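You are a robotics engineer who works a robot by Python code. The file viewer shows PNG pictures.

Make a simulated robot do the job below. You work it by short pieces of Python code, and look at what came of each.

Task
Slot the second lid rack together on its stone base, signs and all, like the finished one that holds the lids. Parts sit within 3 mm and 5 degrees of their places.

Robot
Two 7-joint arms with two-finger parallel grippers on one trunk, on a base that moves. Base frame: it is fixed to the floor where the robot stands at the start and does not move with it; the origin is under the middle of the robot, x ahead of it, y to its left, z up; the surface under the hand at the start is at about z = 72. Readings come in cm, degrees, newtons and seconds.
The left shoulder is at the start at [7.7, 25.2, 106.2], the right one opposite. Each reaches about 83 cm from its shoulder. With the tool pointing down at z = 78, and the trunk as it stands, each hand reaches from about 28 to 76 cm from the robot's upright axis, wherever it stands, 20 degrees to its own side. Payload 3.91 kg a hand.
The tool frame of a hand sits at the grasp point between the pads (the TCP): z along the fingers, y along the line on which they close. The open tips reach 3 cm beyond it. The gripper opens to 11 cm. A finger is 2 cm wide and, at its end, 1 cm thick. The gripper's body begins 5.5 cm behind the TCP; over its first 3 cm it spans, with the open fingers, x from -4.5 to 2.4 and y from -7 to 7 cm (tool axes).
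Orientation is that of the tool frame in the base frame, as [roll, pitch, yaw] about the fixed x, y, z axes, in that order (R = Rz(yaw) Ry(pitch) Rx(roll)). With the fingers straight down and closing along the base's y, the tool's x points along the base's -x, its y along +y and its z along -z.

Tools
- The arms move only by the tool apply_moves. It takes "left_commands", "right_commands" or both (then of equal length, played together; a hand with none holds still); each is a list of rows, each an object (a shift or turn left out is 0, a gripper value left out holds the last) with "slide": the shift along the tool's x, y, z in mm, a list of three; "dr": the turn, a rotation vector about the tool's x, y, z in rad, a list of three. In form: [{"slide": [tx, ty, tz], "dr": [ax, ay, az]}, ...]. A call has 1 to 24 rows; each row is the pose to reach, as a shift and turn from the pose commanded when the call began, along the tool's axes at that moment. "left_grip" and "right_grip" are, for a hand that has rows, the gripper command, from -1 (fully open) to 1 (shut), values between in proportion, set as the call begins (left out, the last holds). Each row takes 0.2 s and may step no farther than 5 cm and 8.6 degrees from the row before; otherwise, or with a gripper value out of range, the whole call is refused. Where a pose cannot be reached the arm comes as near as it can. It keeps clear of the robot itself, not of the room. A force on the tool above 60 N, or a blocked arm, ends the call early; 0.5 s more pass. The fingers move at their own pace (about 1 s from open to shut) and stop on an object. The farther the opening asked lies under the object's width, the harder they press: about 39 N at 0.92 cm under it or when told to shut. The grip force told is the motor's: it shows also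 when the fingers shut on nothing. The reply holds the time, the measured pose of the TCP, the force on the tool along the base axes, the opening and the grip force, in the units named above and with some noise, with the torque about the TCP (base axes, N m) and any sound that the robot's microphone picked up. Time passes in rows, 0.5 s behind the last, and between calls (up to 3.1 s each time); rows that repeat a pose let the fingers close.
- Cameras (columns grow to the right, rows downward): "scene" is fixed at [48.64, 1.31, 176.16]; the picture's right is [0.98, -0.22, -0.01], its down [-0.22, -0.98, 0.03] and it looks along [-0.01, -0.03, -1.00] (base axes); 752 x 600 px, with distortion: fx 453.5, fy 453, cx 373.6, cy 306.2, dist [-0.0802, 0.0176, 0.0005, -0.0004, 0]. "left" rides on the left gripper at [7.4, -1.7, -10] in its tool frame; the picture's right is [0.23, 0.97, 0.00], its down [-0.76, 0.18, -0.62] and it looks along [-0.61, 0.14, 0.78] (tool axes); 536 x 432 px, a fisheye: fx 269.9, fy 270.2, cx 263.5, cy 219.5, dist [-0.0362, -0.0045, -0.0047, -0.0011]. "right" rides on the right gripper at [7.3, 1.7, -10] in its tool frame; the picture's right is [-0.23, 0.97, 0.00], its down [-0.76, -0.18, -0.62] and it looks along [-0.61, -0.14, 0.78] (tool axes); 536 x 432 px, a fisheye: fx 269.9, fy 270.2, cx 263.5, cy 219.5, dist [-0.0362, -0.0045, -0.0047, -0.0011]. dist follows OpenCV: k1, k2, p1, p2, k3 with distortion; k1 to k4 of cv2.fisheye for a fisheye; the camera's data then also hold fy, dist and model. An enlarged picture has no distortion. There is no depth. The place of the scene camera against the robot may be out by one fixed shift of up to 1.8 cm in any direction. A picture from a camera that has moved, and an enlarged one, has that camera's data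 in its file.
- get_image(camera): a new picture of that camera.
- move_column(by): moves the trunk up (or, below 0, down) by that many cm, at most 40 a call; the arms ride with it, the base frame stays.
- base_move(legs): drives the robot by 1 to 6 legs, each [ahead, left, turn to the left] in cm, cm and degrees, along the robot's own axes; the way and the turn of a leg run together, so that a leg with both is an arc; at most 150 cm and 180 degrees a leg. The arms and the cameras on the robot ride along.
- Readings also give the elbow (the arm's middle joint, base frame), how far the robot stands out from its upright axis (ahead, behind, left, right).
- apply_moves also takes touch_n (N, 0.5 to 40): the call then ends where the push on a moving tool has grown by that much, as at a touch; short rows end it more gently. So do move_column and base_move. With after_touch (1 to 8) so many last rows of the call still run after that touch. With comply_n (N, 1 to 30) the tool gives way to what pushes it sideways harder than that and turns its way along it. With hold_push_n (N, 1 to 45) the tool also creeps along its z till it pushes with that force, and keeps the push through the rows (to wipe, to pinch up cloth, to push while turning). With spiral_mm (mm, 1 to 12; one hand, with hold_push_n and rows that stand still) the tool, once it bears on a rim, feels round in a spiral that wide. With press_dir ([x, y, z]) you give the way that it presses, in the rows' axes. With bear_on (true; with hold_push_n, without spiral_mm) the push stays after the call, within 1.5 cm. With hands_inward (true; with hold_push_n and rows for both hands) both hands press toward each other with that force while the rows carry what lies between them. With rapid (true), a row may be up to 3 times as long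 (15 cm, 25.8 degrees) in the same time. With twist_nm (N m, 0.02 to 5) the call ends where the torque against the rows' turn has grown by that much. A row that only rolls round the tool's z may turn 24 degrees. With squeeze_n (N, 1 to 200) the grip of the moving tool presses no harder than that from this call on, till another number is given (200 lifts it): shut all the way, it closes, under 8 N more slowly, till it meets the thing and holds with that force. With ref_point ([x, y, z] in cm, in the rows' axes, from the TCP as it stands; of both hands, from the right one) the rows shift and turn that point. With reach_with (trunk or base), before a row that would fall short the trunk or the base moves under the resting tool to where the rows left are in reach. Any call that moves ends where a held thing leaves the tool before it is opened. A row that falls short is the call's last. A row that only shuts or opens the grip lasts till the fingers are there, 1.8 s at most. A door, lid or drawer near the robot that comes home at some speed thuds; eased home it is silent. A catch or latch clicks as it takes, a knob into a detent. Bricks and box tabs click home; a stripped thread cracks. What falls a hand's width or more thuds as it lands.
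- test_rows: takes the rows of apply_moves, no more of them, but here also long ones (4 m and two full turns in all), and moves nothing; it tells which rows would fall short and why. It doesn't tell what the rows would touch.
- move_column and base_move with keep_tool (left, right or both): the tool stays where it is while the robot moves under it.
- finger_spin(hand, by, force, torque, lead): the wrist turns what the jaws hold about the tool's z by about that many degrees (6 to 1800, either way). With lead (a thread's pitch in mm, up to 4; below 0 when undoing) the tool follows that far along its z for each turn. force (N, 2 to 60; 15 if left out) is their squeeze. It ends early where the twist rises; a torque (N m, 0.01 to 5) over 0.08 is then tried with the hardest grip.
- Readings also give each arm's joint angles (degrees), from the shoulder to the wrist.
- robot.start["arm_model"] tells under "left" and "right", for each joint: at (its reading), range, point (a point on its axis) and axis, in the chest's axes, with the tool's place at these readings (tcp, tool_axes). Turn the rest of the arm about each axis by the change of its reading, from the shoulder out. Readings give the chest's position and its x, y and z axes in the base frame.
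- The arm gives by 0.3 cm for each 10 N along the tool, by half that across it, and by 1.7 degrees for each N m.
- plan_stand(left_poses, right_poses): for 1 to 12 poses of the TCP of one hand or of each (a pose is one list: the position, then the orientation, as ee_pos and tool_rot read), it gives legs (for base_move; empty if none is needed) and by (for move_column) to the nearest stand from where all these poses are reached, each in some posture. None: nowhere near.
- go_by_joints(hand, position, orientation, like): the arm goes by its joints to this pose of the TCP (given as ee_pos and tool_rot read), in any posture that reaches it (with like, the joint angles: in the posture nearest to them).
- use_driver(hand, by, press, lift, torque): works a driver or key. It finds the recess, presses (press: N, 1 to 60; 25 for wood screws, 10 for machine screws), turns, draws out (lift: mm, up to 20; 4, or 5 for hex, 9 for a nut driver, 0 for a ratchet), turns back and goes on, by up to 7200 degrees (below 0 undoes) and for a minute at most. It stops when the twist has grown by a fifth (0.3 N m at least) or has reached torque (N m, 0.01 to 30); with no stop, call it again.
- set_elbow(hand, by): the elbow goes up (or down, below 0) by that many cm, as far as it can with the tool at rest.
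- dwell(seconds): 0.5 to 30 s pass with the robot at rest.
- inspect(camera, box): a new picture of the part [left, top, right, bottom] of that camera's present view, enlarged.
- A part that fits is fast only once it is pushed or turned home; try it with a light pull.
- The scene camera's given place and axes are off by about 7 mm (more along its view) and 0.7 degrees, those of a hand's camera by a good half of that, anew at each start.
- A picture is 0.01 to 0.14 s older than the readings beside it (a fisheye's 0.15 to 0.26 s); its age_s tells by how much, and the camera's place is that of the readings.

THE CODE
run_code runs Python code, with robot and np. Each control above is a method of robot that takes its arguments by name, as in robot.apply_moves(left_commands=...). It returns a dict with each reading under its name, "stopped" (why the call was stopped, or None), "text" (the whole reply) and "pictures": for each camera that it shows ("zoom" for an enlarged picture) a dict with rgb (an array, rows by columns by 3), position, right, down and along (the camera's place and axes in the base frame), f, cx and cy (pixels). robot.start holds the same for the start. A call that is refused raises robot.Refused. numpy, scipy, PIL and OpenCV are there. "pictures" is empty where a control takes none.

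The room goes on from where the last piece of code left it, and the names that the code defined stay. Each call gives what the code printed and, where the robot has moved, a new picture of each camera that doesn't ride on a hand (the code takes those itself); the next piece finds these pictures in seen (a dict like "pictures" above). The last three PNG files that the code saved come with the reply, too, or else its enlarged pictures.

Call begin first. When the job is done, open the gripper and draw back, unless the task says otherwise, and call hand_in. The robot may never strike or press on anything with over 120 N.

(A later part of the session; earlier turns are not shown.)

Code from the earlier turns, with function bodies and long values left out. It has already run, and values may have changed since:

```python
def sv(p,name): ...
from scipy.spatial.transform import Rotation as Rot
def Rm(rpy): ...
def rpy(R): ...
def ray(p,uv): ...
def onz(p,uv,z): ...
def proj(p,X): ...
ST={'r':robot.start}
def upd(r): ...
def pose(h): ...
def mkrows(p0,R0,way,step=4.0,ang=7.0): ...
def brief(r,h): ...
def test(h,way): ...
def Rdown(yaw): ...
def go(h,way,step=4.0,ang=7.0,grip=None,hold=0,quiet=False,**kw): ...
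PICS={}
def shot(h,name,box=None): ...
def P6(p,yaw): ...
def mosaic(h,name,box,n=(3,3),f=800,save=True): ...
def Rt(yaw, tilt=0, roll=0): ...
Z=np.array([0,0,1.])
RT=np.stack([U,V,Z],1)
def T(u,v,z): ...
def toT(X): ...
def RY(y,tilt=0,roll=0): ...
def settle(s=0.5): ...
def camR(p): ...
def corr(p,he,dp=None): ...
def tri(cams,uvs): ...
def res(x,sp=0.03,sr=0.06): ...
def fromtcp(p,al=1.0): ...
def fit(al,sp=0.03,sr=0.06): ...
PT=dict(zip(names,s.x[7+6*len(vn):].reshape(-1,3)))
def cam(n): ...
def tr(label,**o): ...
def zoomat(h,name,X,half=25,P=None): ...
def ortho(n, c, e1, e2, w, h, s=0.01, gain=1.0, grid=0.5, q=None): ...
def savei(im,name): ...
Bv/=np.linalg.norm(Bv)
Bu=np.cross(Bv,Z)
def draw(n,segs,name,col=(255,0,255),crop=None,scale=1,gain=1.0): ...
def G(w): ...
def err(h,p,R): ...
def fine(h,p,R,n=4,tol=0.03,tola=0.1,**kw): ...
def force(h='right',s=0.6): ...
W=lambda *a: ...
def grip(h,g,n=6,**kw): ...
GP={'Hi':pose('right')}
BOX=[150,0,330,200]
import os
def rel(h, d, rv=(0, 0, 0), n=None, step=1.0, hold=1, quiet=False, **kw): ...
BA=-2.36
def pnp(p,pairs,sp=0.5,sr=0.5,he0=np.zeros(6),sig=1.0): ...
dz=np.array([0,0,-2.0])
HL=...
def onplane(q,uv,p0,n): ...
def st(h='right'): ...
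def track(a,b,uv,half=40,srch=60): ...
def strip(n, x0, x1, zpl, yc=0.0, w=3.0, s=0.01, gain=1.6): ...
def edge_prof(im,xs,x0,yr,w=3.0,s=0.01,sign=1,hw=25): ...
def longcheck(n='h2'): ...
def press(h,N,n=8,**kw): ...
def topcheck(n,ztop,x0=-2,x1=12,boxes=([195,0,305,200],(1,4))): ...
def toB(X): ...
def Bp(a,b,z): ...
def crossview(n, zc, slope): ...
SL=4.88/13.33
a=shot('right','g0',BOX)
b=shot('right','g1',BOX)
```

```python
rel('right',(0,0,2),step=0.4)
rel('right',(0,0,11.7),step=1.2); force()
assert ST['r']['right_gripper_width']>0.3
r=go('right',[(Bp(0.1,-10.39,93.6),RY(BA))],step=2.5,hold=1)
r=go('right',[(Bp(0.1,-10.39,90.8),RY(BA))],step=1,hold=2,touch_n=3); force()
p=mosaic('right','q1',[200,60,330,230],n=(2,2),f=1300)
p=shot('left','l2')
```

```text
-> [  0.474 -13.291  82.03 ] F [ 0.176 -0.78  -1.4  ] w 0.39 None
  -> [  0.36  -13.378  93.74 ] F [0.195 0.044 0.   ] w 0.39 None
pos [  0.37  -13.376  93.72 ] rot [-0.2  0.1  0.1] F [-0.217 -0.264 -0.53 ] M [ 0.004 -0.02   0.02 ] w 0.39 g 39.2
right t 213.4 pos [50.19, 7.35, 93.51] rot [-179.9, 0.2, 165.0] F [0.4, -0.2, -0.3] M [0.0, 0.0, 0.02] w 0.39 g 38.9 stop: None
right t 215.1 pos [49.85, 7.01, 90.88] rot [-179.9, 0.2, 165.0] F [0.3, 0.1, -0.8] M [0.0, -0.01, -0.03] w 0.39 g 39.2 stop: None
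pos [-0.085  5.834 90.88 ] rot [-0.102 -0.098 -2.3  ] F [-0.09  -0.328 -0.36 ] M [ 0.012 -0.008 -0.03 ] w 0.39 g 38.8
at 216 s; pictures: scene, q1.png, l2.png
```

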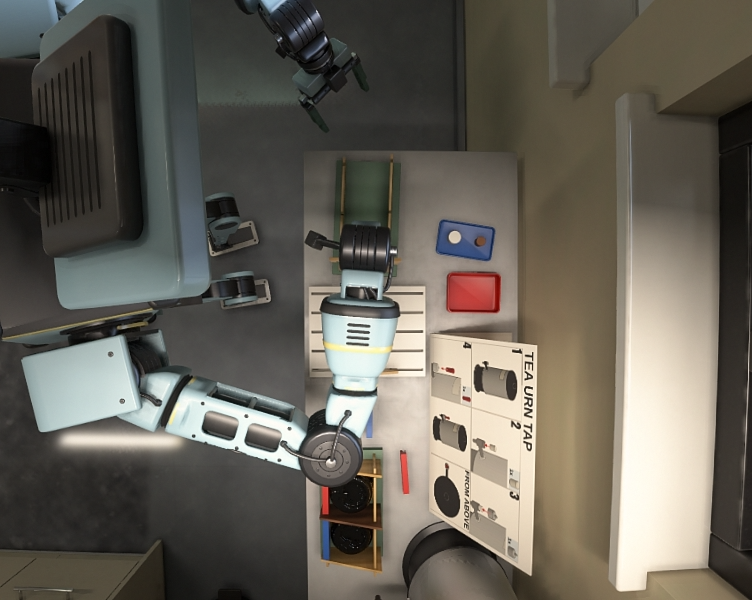

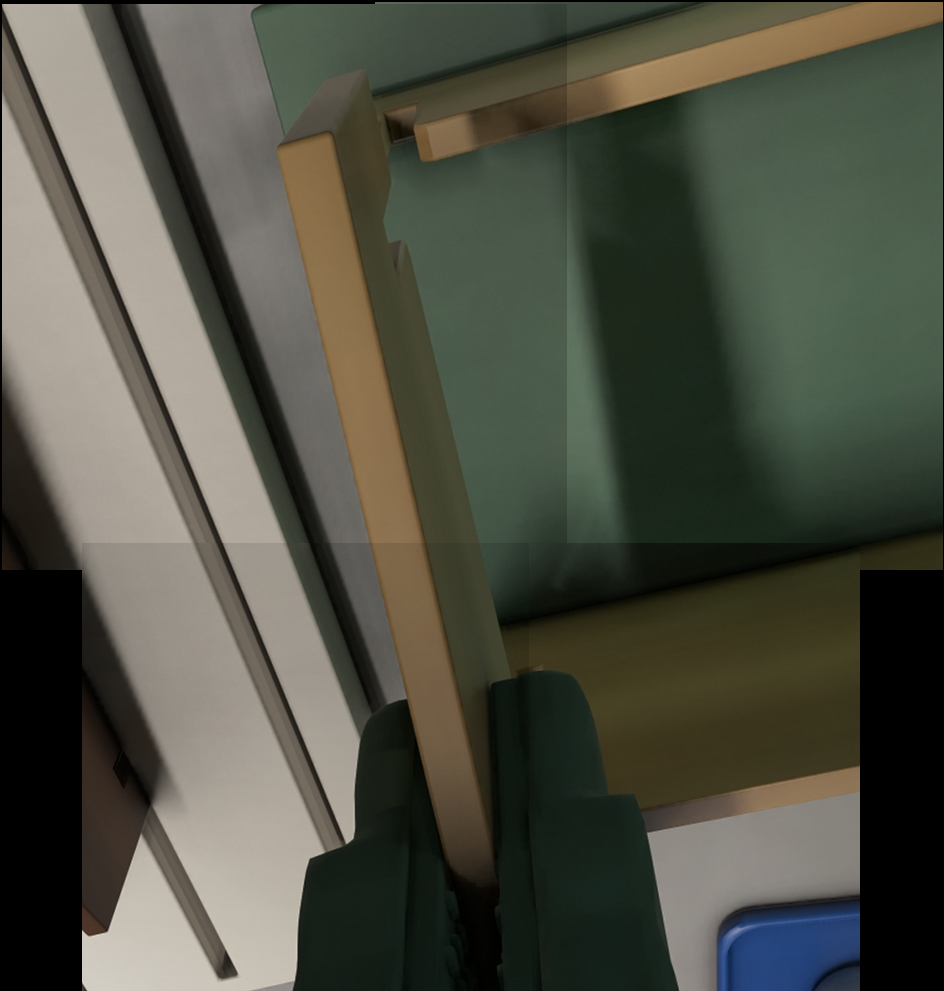

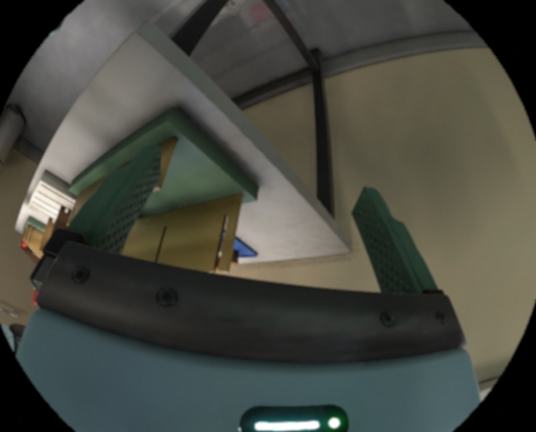

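```python
tl,Rl=pose('left'); pl=PICS['l2']; CL=Rl.T@(pl['position']-tl); RCL=Rl.T@camR(pl)
def lookpose(cpos,target,roll,off=16,C=CL,RC=RCL):
    a=target-cpos; a/=np.linalg.norm(a)
    dn=Z-a*(a@Z); dn/=np.linalg.norm(dn)   # picture's down = world up at roll 0
    dn=Rot.from_rotvec(a*np.radians(roll)).apply(dn); rt=np.cross(dn,a)
    Rc=np.stack([rt,dn,a],1)@Rot.from_euler('x',-off,degrees=True).as_matrix()
    R=Rc@RC.T; return cpos-R@C,R
for roll in [-120,-90,-60,-30,0,30,60,90,120]:
    t_,R_=lookpose(T(-0.5,48,90),T(0,12,79),roll); print(roll,toT(t_),(R_[:,2]@RT),(R_[:,0]@RT)); test('left',[(t_,R_)])
```

```text
-120 [ 2.281 36.9   85.032] [-0.318 -0.944 -0.088] [-0.897  0.27   0.351]
left hand would fall short: row 1 (row 1: joint 7 at its end (1 is at the shoulder); short by 7.5 cm and 92.0 degrees; another posture of the arm reaches the last pose; with reach_with the robot looks for a place from which the rows are in reach)
-90 [ 2.684 36.463 86.48 ] [-0.37  -0.889 -0.271] [-0.906  0.41  -0.109]
left hand would fall short: row 1 (row 1: joint 7 at its end (1 is at the shoulder); short by 8.4 cm and 71.0 degrees; another posture of the arm reaches the last pose; with reach_with the robot looks for a place from which the rows are in reach)
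-60 [ 2.277 36.017 87.923] [-0.319 -0.832 -0.453] [-0.673  0.536 -0.51 ]
left hand would fall short: row 1 (row 1: joint 7 at its end (1 is at the shoulder); short by 8.8 cm and 55.0 degrees; another posture of the arm reaches the last pose; with reach_with the robot looks for a place from which the rows are in reach)
-30 [ 1.168 35.68  88.976] [-0.18  -0.79  -0.587] [-0.262  0.613 -0.745]
left hand would fall short: row 1 (row 1: joint 7 at its end (1 is at the shoulder); short by 8.5 cm and 49.0 degrees; another posture of the arm reaches the last pose; with reach_with the robot looks for a place from which the rows are in reach)
0 [-0.344 35.543 89.355] [ 0.011 -0.772 -0.635] [ 0.219  0.622 -0.752]
left hand would fall short: row 1 (row 1: joint 7 at its end (1 is at the shoulder); short by 7.8 cm and 59.0 degrees; another posture of the arm reaches the last pose; with reach_with the robot looks for a place from which the rows are in reach)
30 [-1.855 35.643 88.96 ] [ 0.202 -0.785 -0.586] [ 0.639  0.559 -0.528]
left hand would fall short: row 1 (row 1: joint 3, 7 at its end (1 is at the shoulder); short by 6.3 cm and 74.0 degrees; another posture of the arm reaches the last pose; with reach_with the robot looks for a place from which the rows are in reach)
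60 [-2.96  35.953 87.895] [ 0.343 -0.823 -0.452] [ 0.887  0.442 -0.133]
left hand would fall short: row 1 (row 1: joint 5, 7 at its end (1 is at the shoulder); short by 1.3 cm and 30.0 degrees; another posture of the arm reaches the last pose; with reach_with the robot looks for a place from which the rows are in reach)
90 [-3.363 36.389 86.447] [ 0.394 -0.879 -0.27 ] [0.896 0.302 0.326]
left hand would fall short: row 1 (row 1: joint 5, 7 at its end (1 is at the shoulder); short by 1.8 cm and 66.0 degrees; another posture of the arm reaches the last pose; with reach_with the robot looks for a place from which the rows are in reach)
120 [-2.955 36.836 85.004] [ 0.344 -0.935 -0.087] [0.663 0.176 0.727]
left hand would fall short: row 1 (row 1: joint 5, 7 at its end (1 is at the shoulder); short by 2.0 cm and 99.0 degrees; another posture of the arm reaches the last pose; with reach_with the robot looks for a place from which the rows are in reach)
at 216 s; pictures: scene
```

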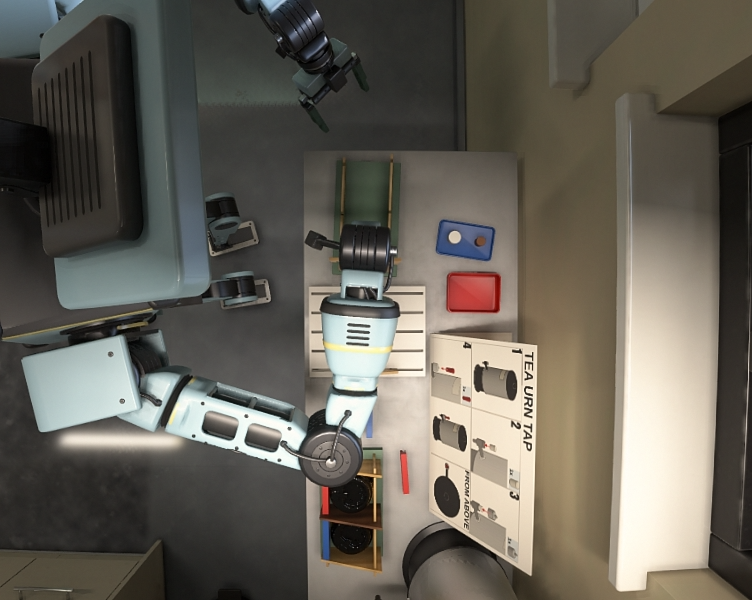

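```python
t_,R_=lookpose(T(-0.5,52,90),T(0,14,79),180,off=14); print(toT(t_),(R_[:,2]@RT),(R_[:,0]@RT))
LW=[(T(-5,44,90),RY(-30,15)),(T(-4,47,92),RY(30,0)),(T(-3,47,92),RY(90,-20)),(T(-2,46,88),RY(90,-60)),(t_,R_)]
test('left',LW)
```

```text
[-0.338 41.004 84.111] [ 0.013 -0.989  0.145] [-0.229  0.138  0.964]
every row is in reach
at 216 s; pictures: scene
```

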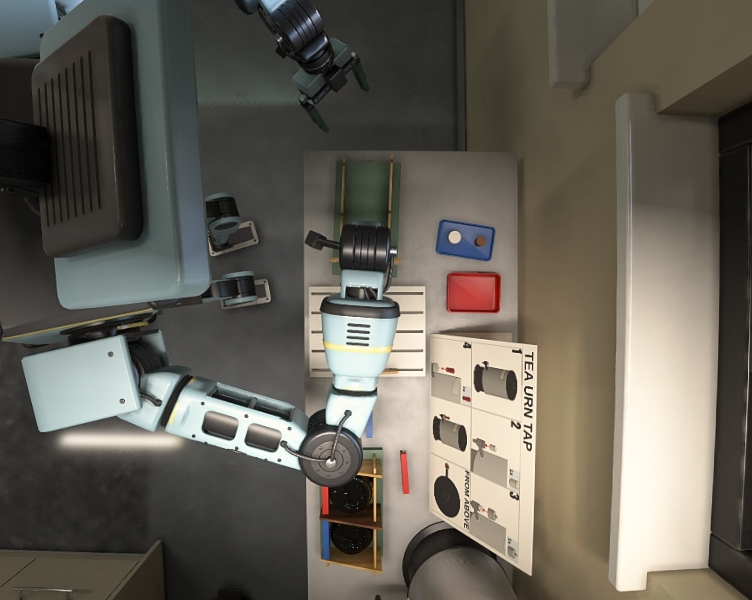

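```python
rel('right',(0,0,2),step=0.7)
for w in LW:
    r=go('left',w,step=2.5,ang=6,hold=0)
    if r['stopped']: break
print(r['left_joint angles'],r['left_elbow'])
rel('right',(0,0,-2),step=0.5,hold=2,touch_n=3); force()
p=shot('left','l2')
p=mosaic('left','l5',[170,70,360,250],n=(2,2),f=1200)
```

```text
-> [-0.003  5.924 92.78 ] F [-0.107 -0.434 -0.7  ] w 0.39 None
left t 217.7 pos [53.52, 45.47, 90.0] rot [-179.8, 14.8, 137.3] F [0.2, -0.3, 0.1] M [0.02, 0.01, 0.01] w 11.01 g 0.2 stop: None
left t 220.3 pos [55.02, 48.06, 92.0] rot [-179.8, 0.2, -162.7] F [-0.5, -0.7, -0.3] M [-0.01, 0.02, -0.03] w 11.01 g 0.1 stop: None
left t 223.0 pos [56.1, 47.84, 91.93] rot [180.0, -20.0, -102.5] F [-0.1, 0.5, -0.1] M [0.01, 0.04, 0.03] w 11.01 g 0.0 stop: None
left t 224.8 pos [56.78, 46.62, 87.97] rot [179.9, -59.6, -102.7] F [-1.2, -0.3, -0.6] M [0.01, 0.03, 0.0] w 11.01 g 0.1 stop: None
left t 226.7 pos [57.22, 41.28, 84.24] rot [-56.2, -74.0, 135.2] F [0.5, -0.7, -0.2] M [0.0, 0.01, -0.02] w 11.01 g 0.0 stop: None
[81.2, 36.7, -67.4, 54.8, -14.4, 89.2, -123.1] [32.83, 65.13, 92.57]
  -> [ 0.025  5.941 90.84 ] F [ 0.205  0.456 -0.9  ] w 0.39 None
pos [ 0.027  5.931 90.84 ] rot [-0.102 -0.098 -2.3  ] F [ 0.034  0.305 -0.52 ] M [-0.01  -0.002  0.03 ] w 0.39 g 39.1
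at 229 s; pictures: scene, l2.png, l5.png
```

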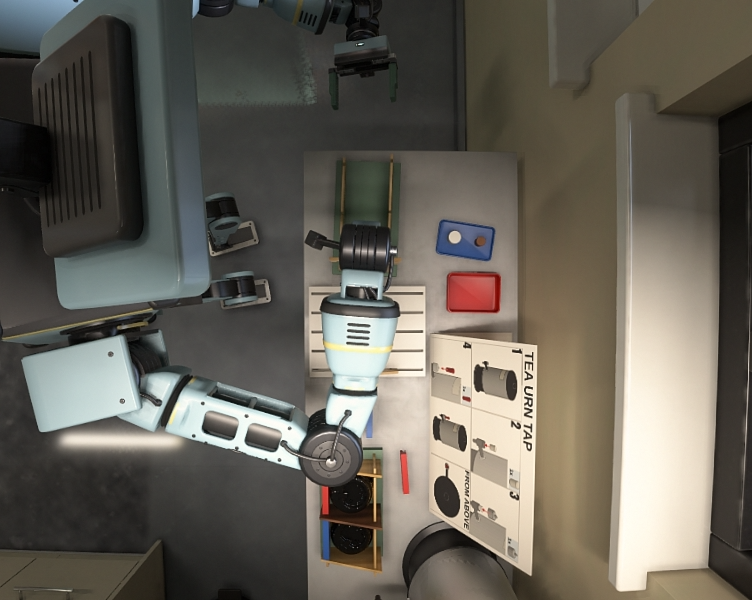

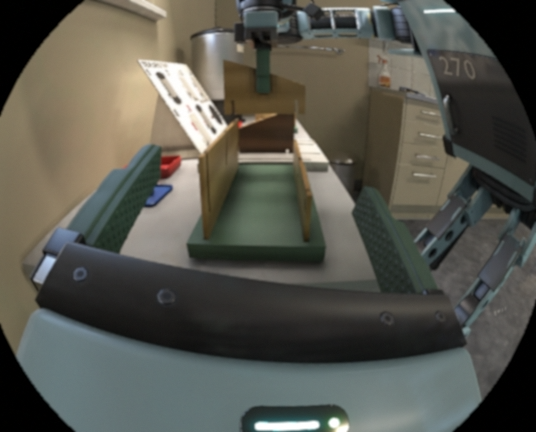

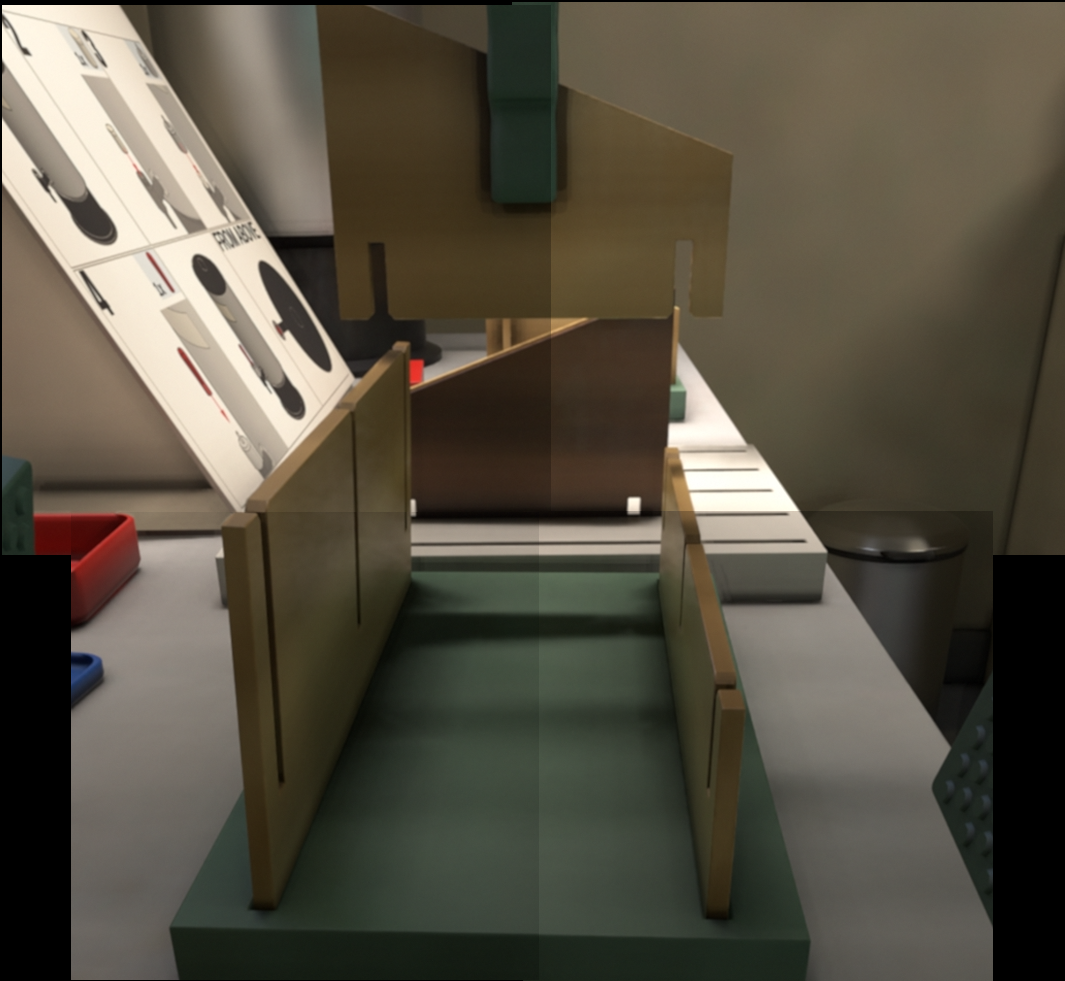

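```python
def lowview(n,zpl=79.05,xc=5.3,yc=3.0,w=9,h=3,gain=1.4):
    mosaic('right',n,[215,60,370,200],n=(2,2),f=1400,save=False)
    t,R=PICS[n]['tcp']; ex=R[:,0].copy(); ex[2]=0; ex/=np.linalg.norm(ex); ey=np.cross(ex,Z)
    c=t+R[:,2]*((zpl-t[2])/R[2,2])+ex*xc+ey*yc
    return ortho(n,c,ey,ex,w,h,0.01,gain)
im=lowview('q2')
t,R=pose('right'); e1=R[:,0]+SL*R[:,2]
im2=ortho('q2',t+R[:,2]*(79.36-79.74)+3*e1,e1,R[:,1],9,2,0.01,1.3)
savei(np.vstack([im,im2]),'o1')
HL=pnp(PICS['l5'],[(PT['Bfl'],(171,927)),(PT['Bnl'],(810,940)),(PT['Gfl'],(262,909)),(PT['Gnl'],(718,919)),(PT['Snl'],(826,549)),(PT['Sfl'],(218,554)),(PT['Snl']+dz,(822,600))],he0=HL)
ql=corr(PICS['l5'],HL)
savei(ortho(None,Bp(0,-10.15,80.5),-Bu,Z,16,15,0.016,1.6,q=ql),'o2')
print(toB(onplane(ql,[(376,243),(380,314),(684,241),(681,314),(401,343),(672,449),(406,530)],Bp(0,-10.15,0),Bv)))
print(toB(onplane(ql,[(236,520),(262,905),(731,700),(717,914)],Bp(0,11.9,0),Bv)))
```

```text
pnp [-0.115  0.095  0.838  0.124  0.078  0.183] rms 1.4590726207345435
[[  5.326 -10.15   86.272]
 [  5.337 -10.15   84.025]
 [ -5.109 -10.15   86.311]
 [ -5.142 -10.15   84.03 ]
 [  4.652 -10.15   83.072]
 [ -5.083 -10.15   79.456]
 [  4.843 -10.15   76.371]]
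[[ 4.747 11.9   83.013]
 [ 5.277 11.9   73.998]
 [-5.099 11.9   79.367]
 [-5.202 11.9   74.06 ]]
at 229 s; pictures: o1.png, o2.png
```

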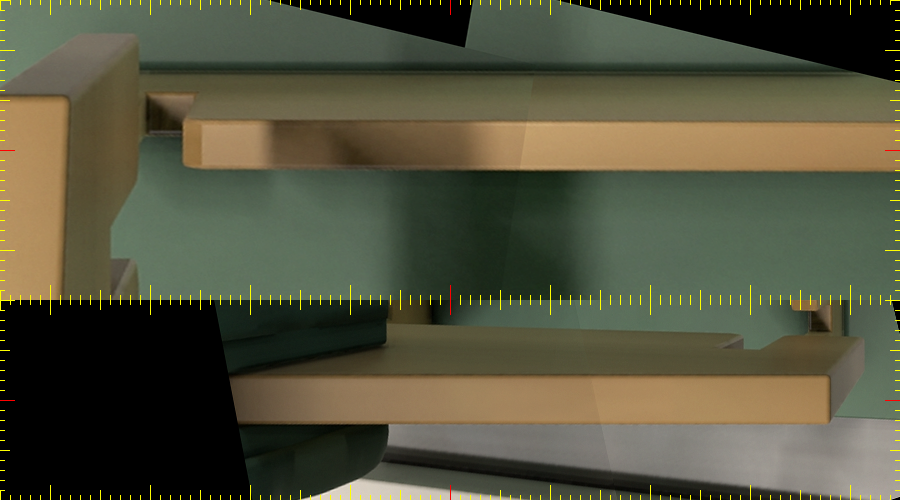

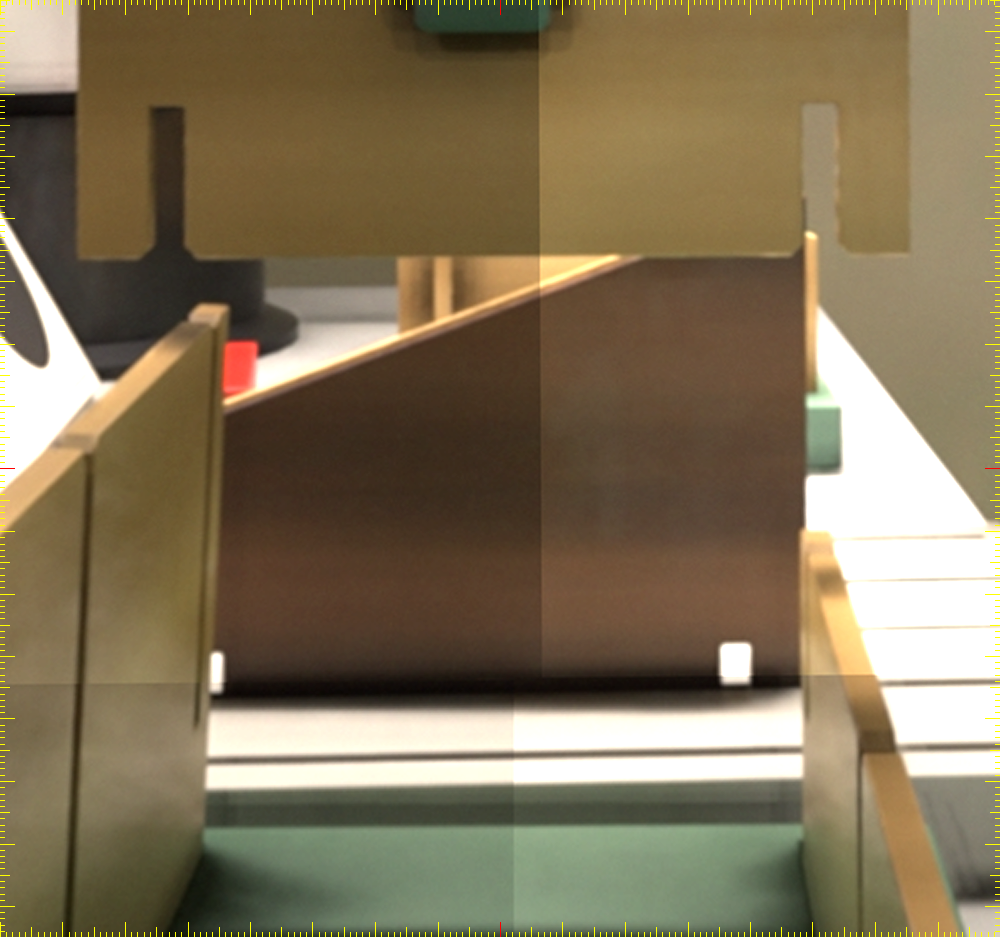

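```python
def relB(d,rv=(0,0,0),**kw):
    M=np.stack([Bu,Bv,Z],1); return rel('right',RT.T@M@np.array(d,float),RT.T@M@np.array(rv,float),**kw)
relB((-0.11,0.07,-0.5),n=2,hold=1,touch_n=3)
r=relB((0,0,-2.7),step=0.25,hold=2,touch_n=3); force()
savei(lowview('q2'),'o1')
def leftview(name,bv,zc=79,box=[215,85,325,200],hh=11):
    p=mosaic('left',name,box,n=(1,2),f=1500,save=False); 
    return ortho(None,Bp(0,bv,zc),-Bu,Z,16,hh,0.016,1.5,q=corr(p,HL))
savei(leftview('l6',-10.15,80,hh=13),'o2')
```

```text
-> [ 0.029  6.013 90.26 ] F [-0.485 -1.032  0.3  ] w 0.39 None
  -> [-0.057  5.984 87.59 ] F [-0.337  0.129 -0.5  ] w 0.39 None
pos [-0.057  5.984 87.61 ] rot [-0.102 -0.098 -2.3  ] F [ 0.042  0.225 -0.12 ] M [-0.013 -0.034  0.01 ] w 0.39 g 39.4
at 233 s; pictures: scene, o1.png, o2.png
```

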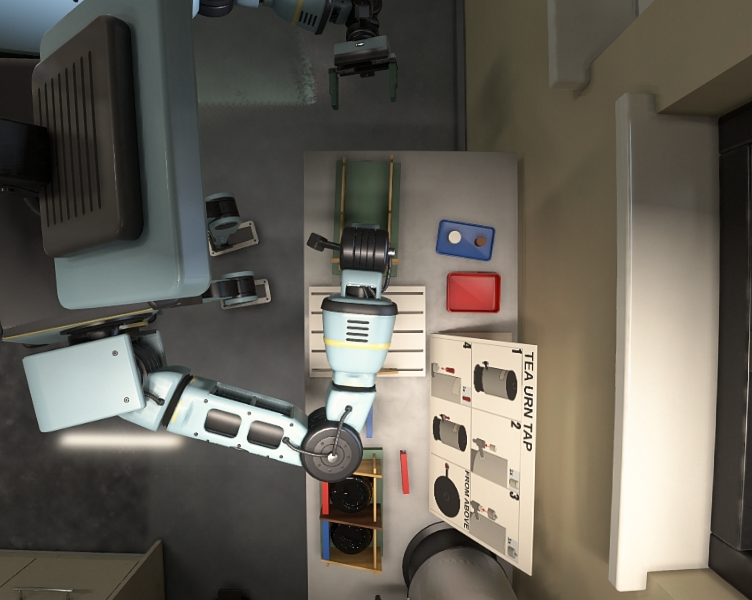

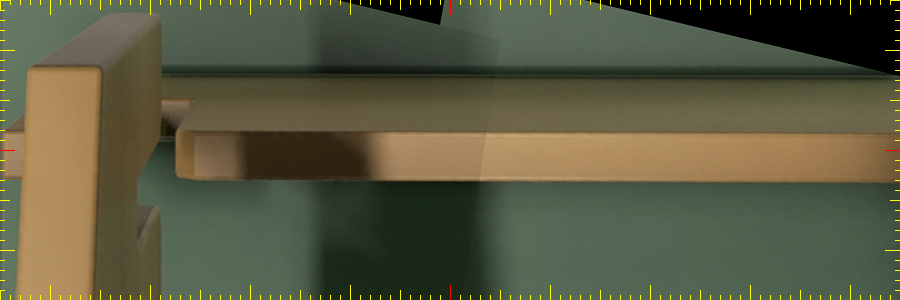

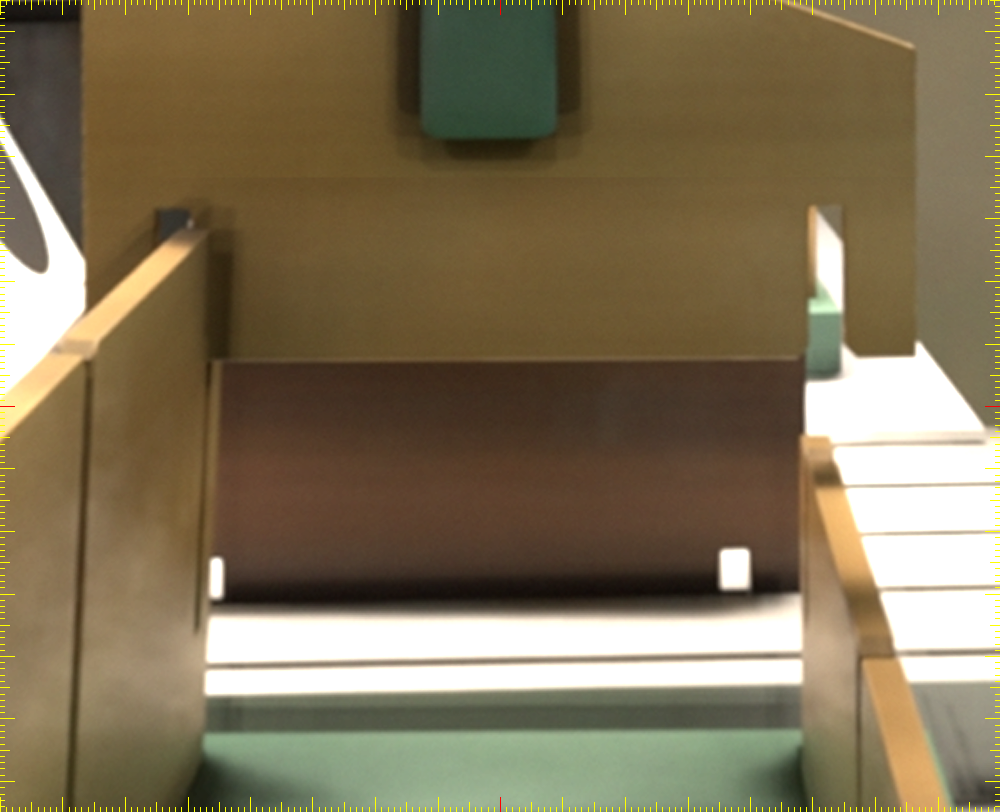

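```python
r=relB((0,0,-3.8),step=0.25,hold=2,touch_n=4); force()
savei(lowview('q2'),'o1')
if not r['stopped']:
    r=relB((0,0,-3.4),step=0.15,hold=1,touch_n=6); force()
savei(leftview('l6',-10.15,78.5,hh=12),'o2')
```

```text
-> [-0.142  5.996 83.75 ] F [ 0.091 -1.312  0.   ] w 0.39 None
pos [-0.142  5.996 83.77 ] rot [-0.102 -0.098 -2.3  ] F [-0.137 -0.892 -0.61 ] M [ 0.    0.   -0.05] w 0.39 g 39.8
  -> [-0.152  5.952 80.8  ] F [1.485 0.232 0.5  ] w 0.39 stopped in row 23 (right hand): the force on the tool changed by as much as was asked; the commanded pose now lies on the row's line, as far along as the tool got
pos [-0.152  5.952 80.8  ] rot [-0.102 -0.098 -2.3  ] F [ 1.002 -0.082  0.21 ] M [-0.016  0.027  0.   ] w 0.39 g 38.9
at 243 s; pictures: scene, o1.png, o2.png
```

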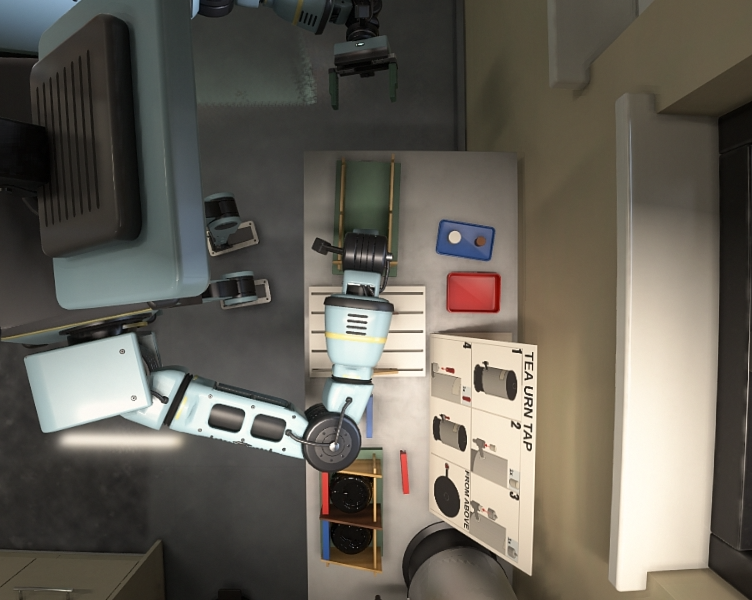

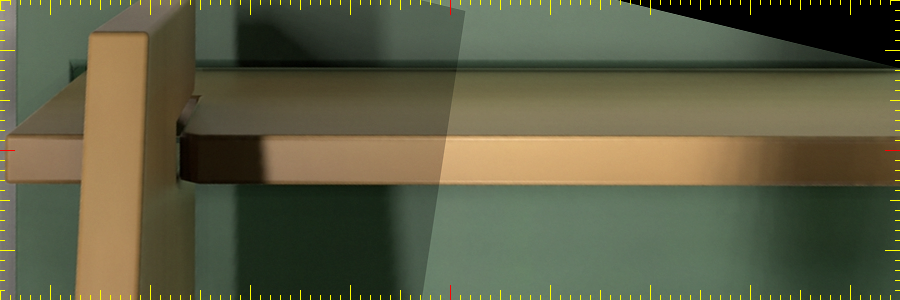

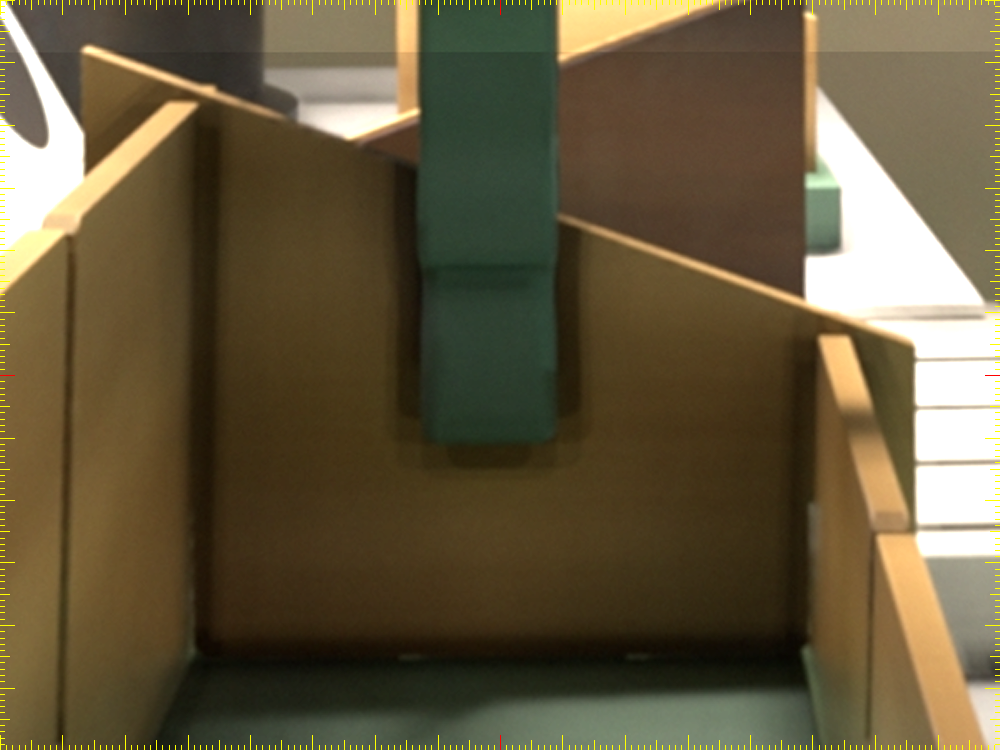

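```python
r=press('right',10,n=6)
rel('right',(0,0,0.4),n=2,hold=1)
r=grip('right',G(2.2),5); force()
rel('right',(0,0,8),step=1.0,hold=1,touch_n=5)
r=go('right',[(T(0,5,94),RY(0)),(T(0.45,-1,94),RY(90)),(T(0.45,-4.68,93),RY(180))],hold=1)
r=go('right',(T(0.45,-4.68,86.2),RY(180)),step=1.5,hold=2,touch_n=4); force(); print(r['right_joint angles'])
savei(crossview('j1',81.38,SL),'o1')
```

```text
-> [-0.143  5.954 80.79 ] F [ 2.608 -1.565  7.9  ] w 0.39 None
  -> [-0.152  5.952 80.79 ] F [ 3.124 -0.218  1.5  ] w 0.39 None
right t 246.4 pos [49.76, 7.12, 80.79] rot [-179.8, 0.0, 165.1] F [-0.1, -0.9, -0.5] M [-0.01, -0.02, 0.03] w 2.22 g 0.1 stop: None
pos [-0.175  5.916 80.79 ] rot [-0.2    0.004 -2.2  ] F [-0.099  0.347  0.13 ] M [-0.008 -0.012 -0.04 ] w 2.22 g 0.1
  -> [-0.083  6.009 88.66 ] F [ 0.846 -0.117 -0.6  ] w 2.22 None
right t 257.2 pos [47.98, -3.22, 93.0] rot [180.0, -0.2, -12.9] F [-0.1, 0.4, 0.8] M [0.02, 0.0, 0.07] w 2.22 g 0.0 stop: None
right t 260.4 pos [48.01, -3.34, 86.18] rot [-180.0, -0.1, -13.1] F [0.0, 0.5, -0.3] M [0.02, 0.0, 0.05] w 2.22 g 0.1 stop: None
pos [ 0.42  -4.682 86.21 ] rot [ -0.313   0.001 179.6  ] F [-0.209  0.107  0.23 ] M [0.02  0.004 0.02 ] w 2.22 g 0.0
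[104.2, 55.7, -78.8, 118.1, 81.1, -92.4, -105.6]
at 261 s; pictures: scene, o1.png
```

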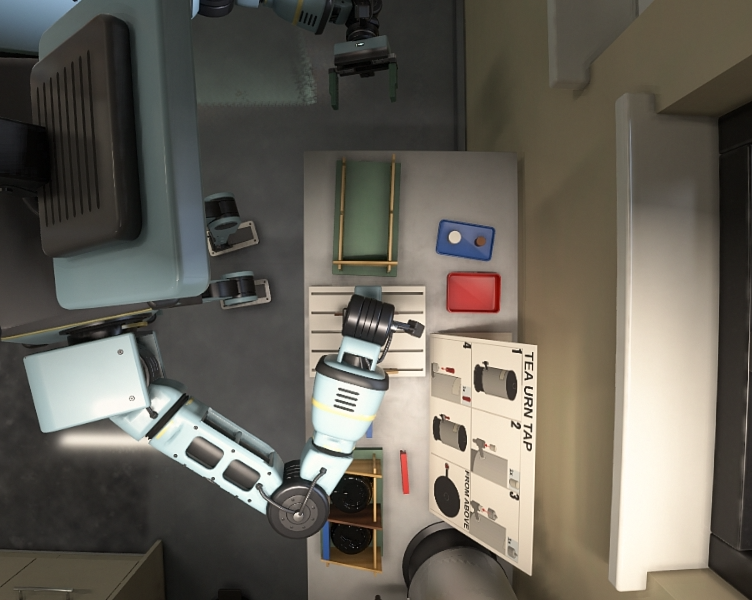

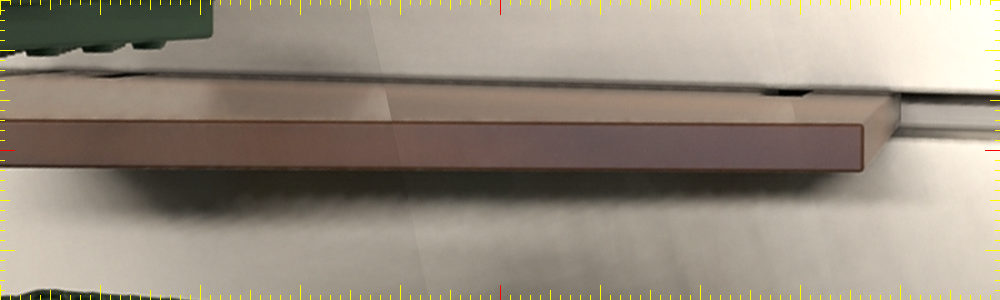

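```python
rel('right',(0,-0.05,-5.2),(0,0,0.3),step=0.7,hold=2,touch_n=4); force()
savei(crossview('j2',81.38,SL),'o1')
r=grip('right',G(1.0),3); r=grip('right',1); force(); GP['C']=pose('right')
a=shot('right','g0',BOX)
rel('right',(0,0,0.7),step=0.2,hold=1,touch_n=8); force(s=2)
b=shot('right','g1',BOX)
savei(np.hstack([a['rgb'],b['rgb']]),'o2'); os.remove('g0.png'); os.remove('g1.png')
```

```text
-> [ 0.48  -4.679 81.1  ] F [1.18  0.676 0.1  ] w 2.22 None
pos [ 0.471 -4.681 81.12 ] rot [  -0.     0.  -179.8] F [ 0.022 -0.005 -0.21 ] M [ 0.012 -0.008 -0.02 ] w 2.22 g 0.0
right t 265.2 pos [48.07, -3.36, 81.12] rot [-180.0, 0.0, -12.5] F [-0.2, 1.2, 0.2] M [-0.02, 0.03, 0.0] w 1.02 g 0.2 stop: None
right t 266.8 pos [48.07, -3.38, 81.12] rot [179.9, 0.0, -12.6] F [-0.5, -0.5, 0.1] M [-0.04, 0.0, -0.06] w 0.42 g 38.9 stop: None
pos [ 0.475 -4.701 81.12 ] rot [   0.      -0.157 -179.9  ] F [ 0.192 -0.941  0.01 ] M [-0.061 -0.003 -0.03 ] w 0.42 g 39.3
  -> [ 0.465 -4.611 81.73 ] F [-0.085 -0.532 -0.1  ] w 0.42 None
pos [ 0.467 -4.62  81.71 ] rot [  -0.     0.  -179.8] F [-0.065 -0.168 -0.7  ] M [-0.023 -0.036 -0.03 ] w 0.42 g 39.0
at 271 s; pictures: scene, o1.png, o2.png
```

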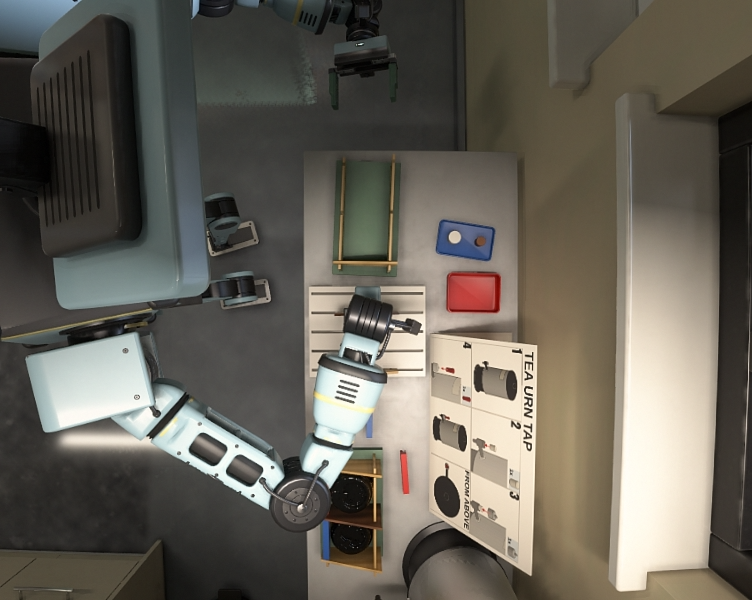

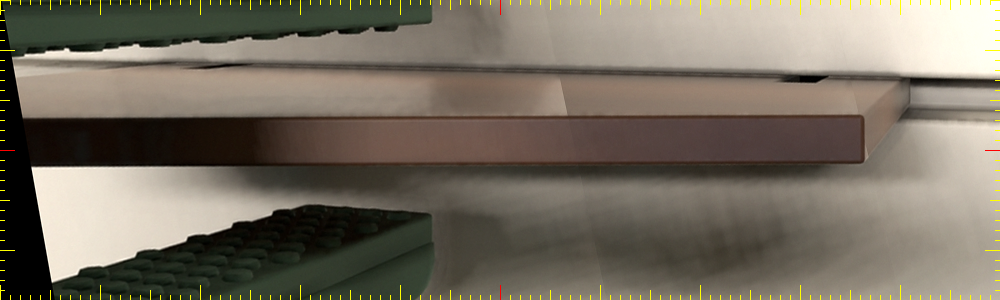

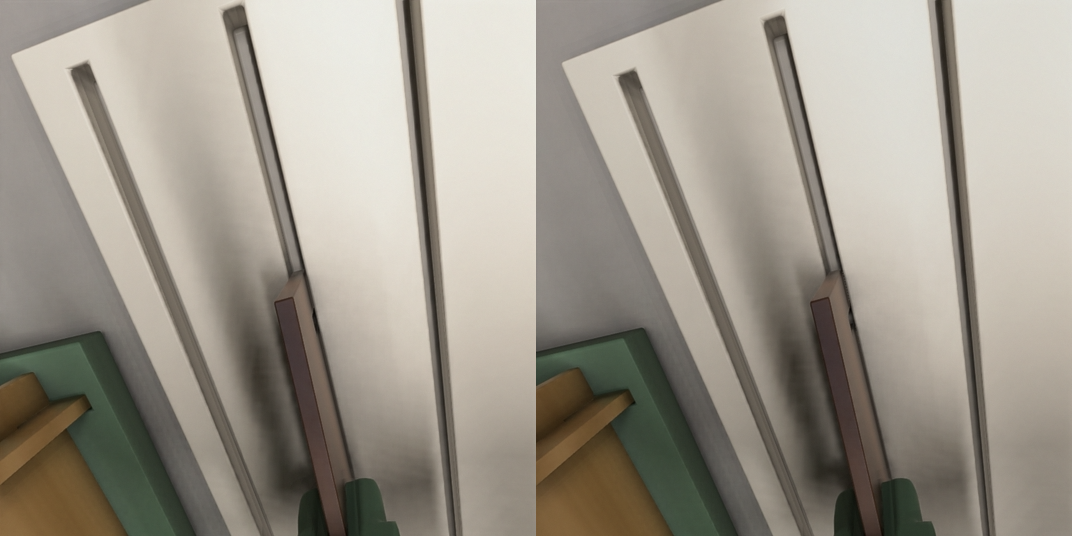

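```python
rel('right',(0,0,2),step=0.4)
rel('right',(0,0,12.3),step=1.2); force()
assert ST['r']['right_gripper_width']>0.3
r=go('right',[(T(0.4,2,96),RY(90))],step=2.5,ang=6)
r=go('right',[(Bp(-0.02,0.03,96),RY(BA))],step=2.5,ang=6,hold=1)
r=go('right',[(Bp(-0.02,0.03,92.5),RY(BA))],step=1,hold=2,touch_n=3); force()
def rightview(zoff,n='q2'):
    im=lowview(n)
    t,R=pose('right'); e1=R[:,0]+SL*R[:,2]
    im2=ortho(n,t+R[:,2]*zoff+3*e1,e1,R[:,1],9,2,0.01,1.3)
    savei(np.vstack([im,im2]),'o1')
rightview(81.1-81.38)
savei(leftview('l6',0.24,80.5,box=[200,85,340,220],hh=14),'o2')
```

```text
-> [ 0.473 -4.691 83.71 ] F [-0.403  0.422  0.7  ] w 0.42 None
  -> [ 0.393 -4.699 96.06 ] F [-0.708  0.866  0.3  ] w 0.42 None
pos [ 0.402 -4.696 96.02 ] rot [  -0.471    0.156 -179.8  ] F [ 0.104 -0.099 -0.33 ] M [-0.002  0.01   0.01 ] w 0.42 g 38.8
right t 278.8 pos [49.57, 3.07, 96.04] rot [-179.8, -0.1, -102.7] F [-0.6, 0.1, -0.4] M [0.04, -0.01, -0.05] w 0.42 g 39.0 stop: None
right t 282.5 pos [52.47, 17.39, 96.11] rot [179.8, 0.2, 165.0] F [-0.1, 0.0, 0.1] M [0.0, 0.01, -0.04] w 0.42 g 38.6 stop: None
right t 284.4 pos [52.68, 17.23, 92.33] rot [179.7, -0.3, 165.1] F [-0.3, 0.2, -0.6] M [-0.01, 0.01, -0.02] w 0.42 g 38.9 stop: None
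pos [ 0.443 16.409 92.33 ] rot [ 0.306  0.294 -2.201] F [-0.038 -0.47  -0.16 ] M [ 0.008  0.012 -0.03 ] w 0.42 g 39.7
at 285 s; pictures: scene, o1.png, o2.png
```

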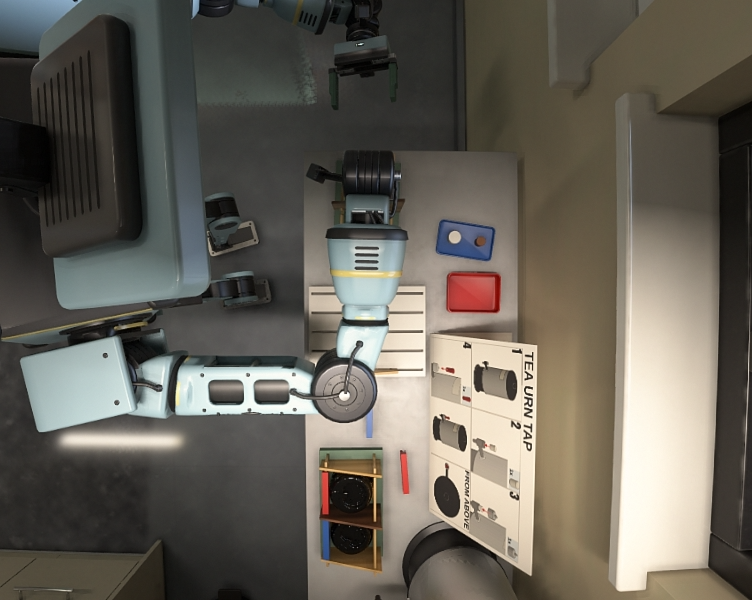

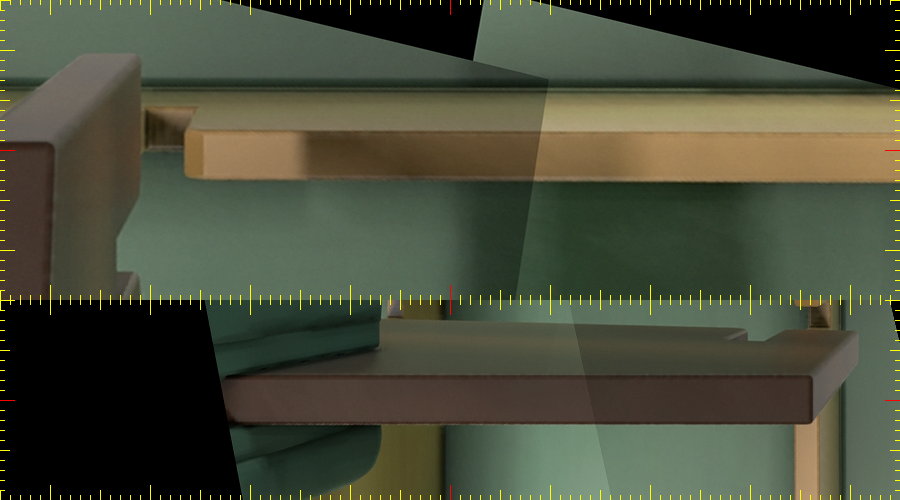

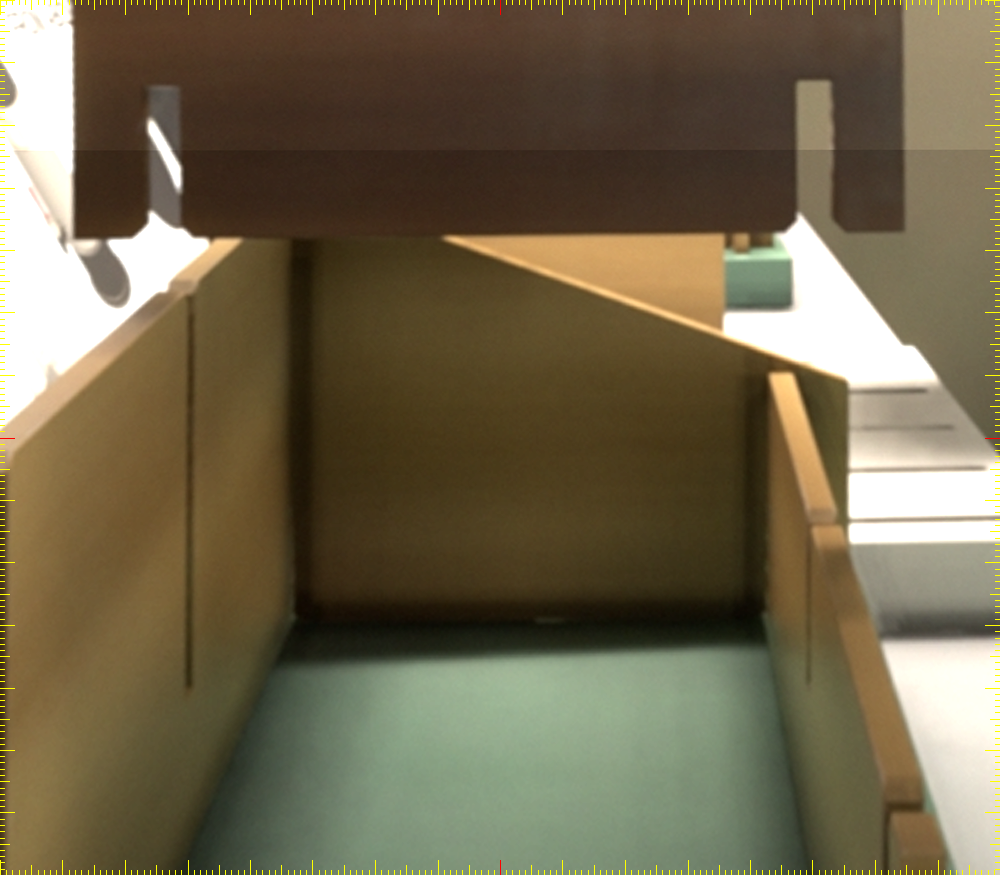

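```python
relB((-0.10,0.07,-0.5),n=2,hold=1,touch_n=3)
r=relB((0,0,-2.5),step=0.25,hold=2,touch_n=3); force()
if not r['stopped']:
    r=relB((0,0,-3.7),step=0.25,hold=2,touch_n=4); force()
savei(lowview('q2'),'o1')
savei(leftview('l6',0.24,79.5,box=[200,85,340,220],hh=13),'o2')
```

```text
-> [ 0.448 16.205 91.9  ] F [ 0.195  0.044 -0.3  ] w 0.42 None
  -> [ 0.343 16.355 89.49 ] F [-0.239  0.151 -0.6  ] w 0.42 None
pos [ 0.34  16.365 89.48 ] rot [ 0.306  0.294 -2.201] F [-0.169  0.023 -0.52 ] M [ 0.012 -0.008  0.   ] w 0.42 g 39.1
  -> [ 0.4  16.42 85.7 ] F [ 0.261 -0.249 -0.8  ] w 0.42 None
pos [ 0.378 16.425 85.74 ] rot [ 0.306  0.294 -2.201] F [-0.479 -0.467 -0.42 ] M [-0.046  0.02   0.   ] w 0.42 g 39.1
at 293 s; pictures: scene, o1.png, o2.png
```

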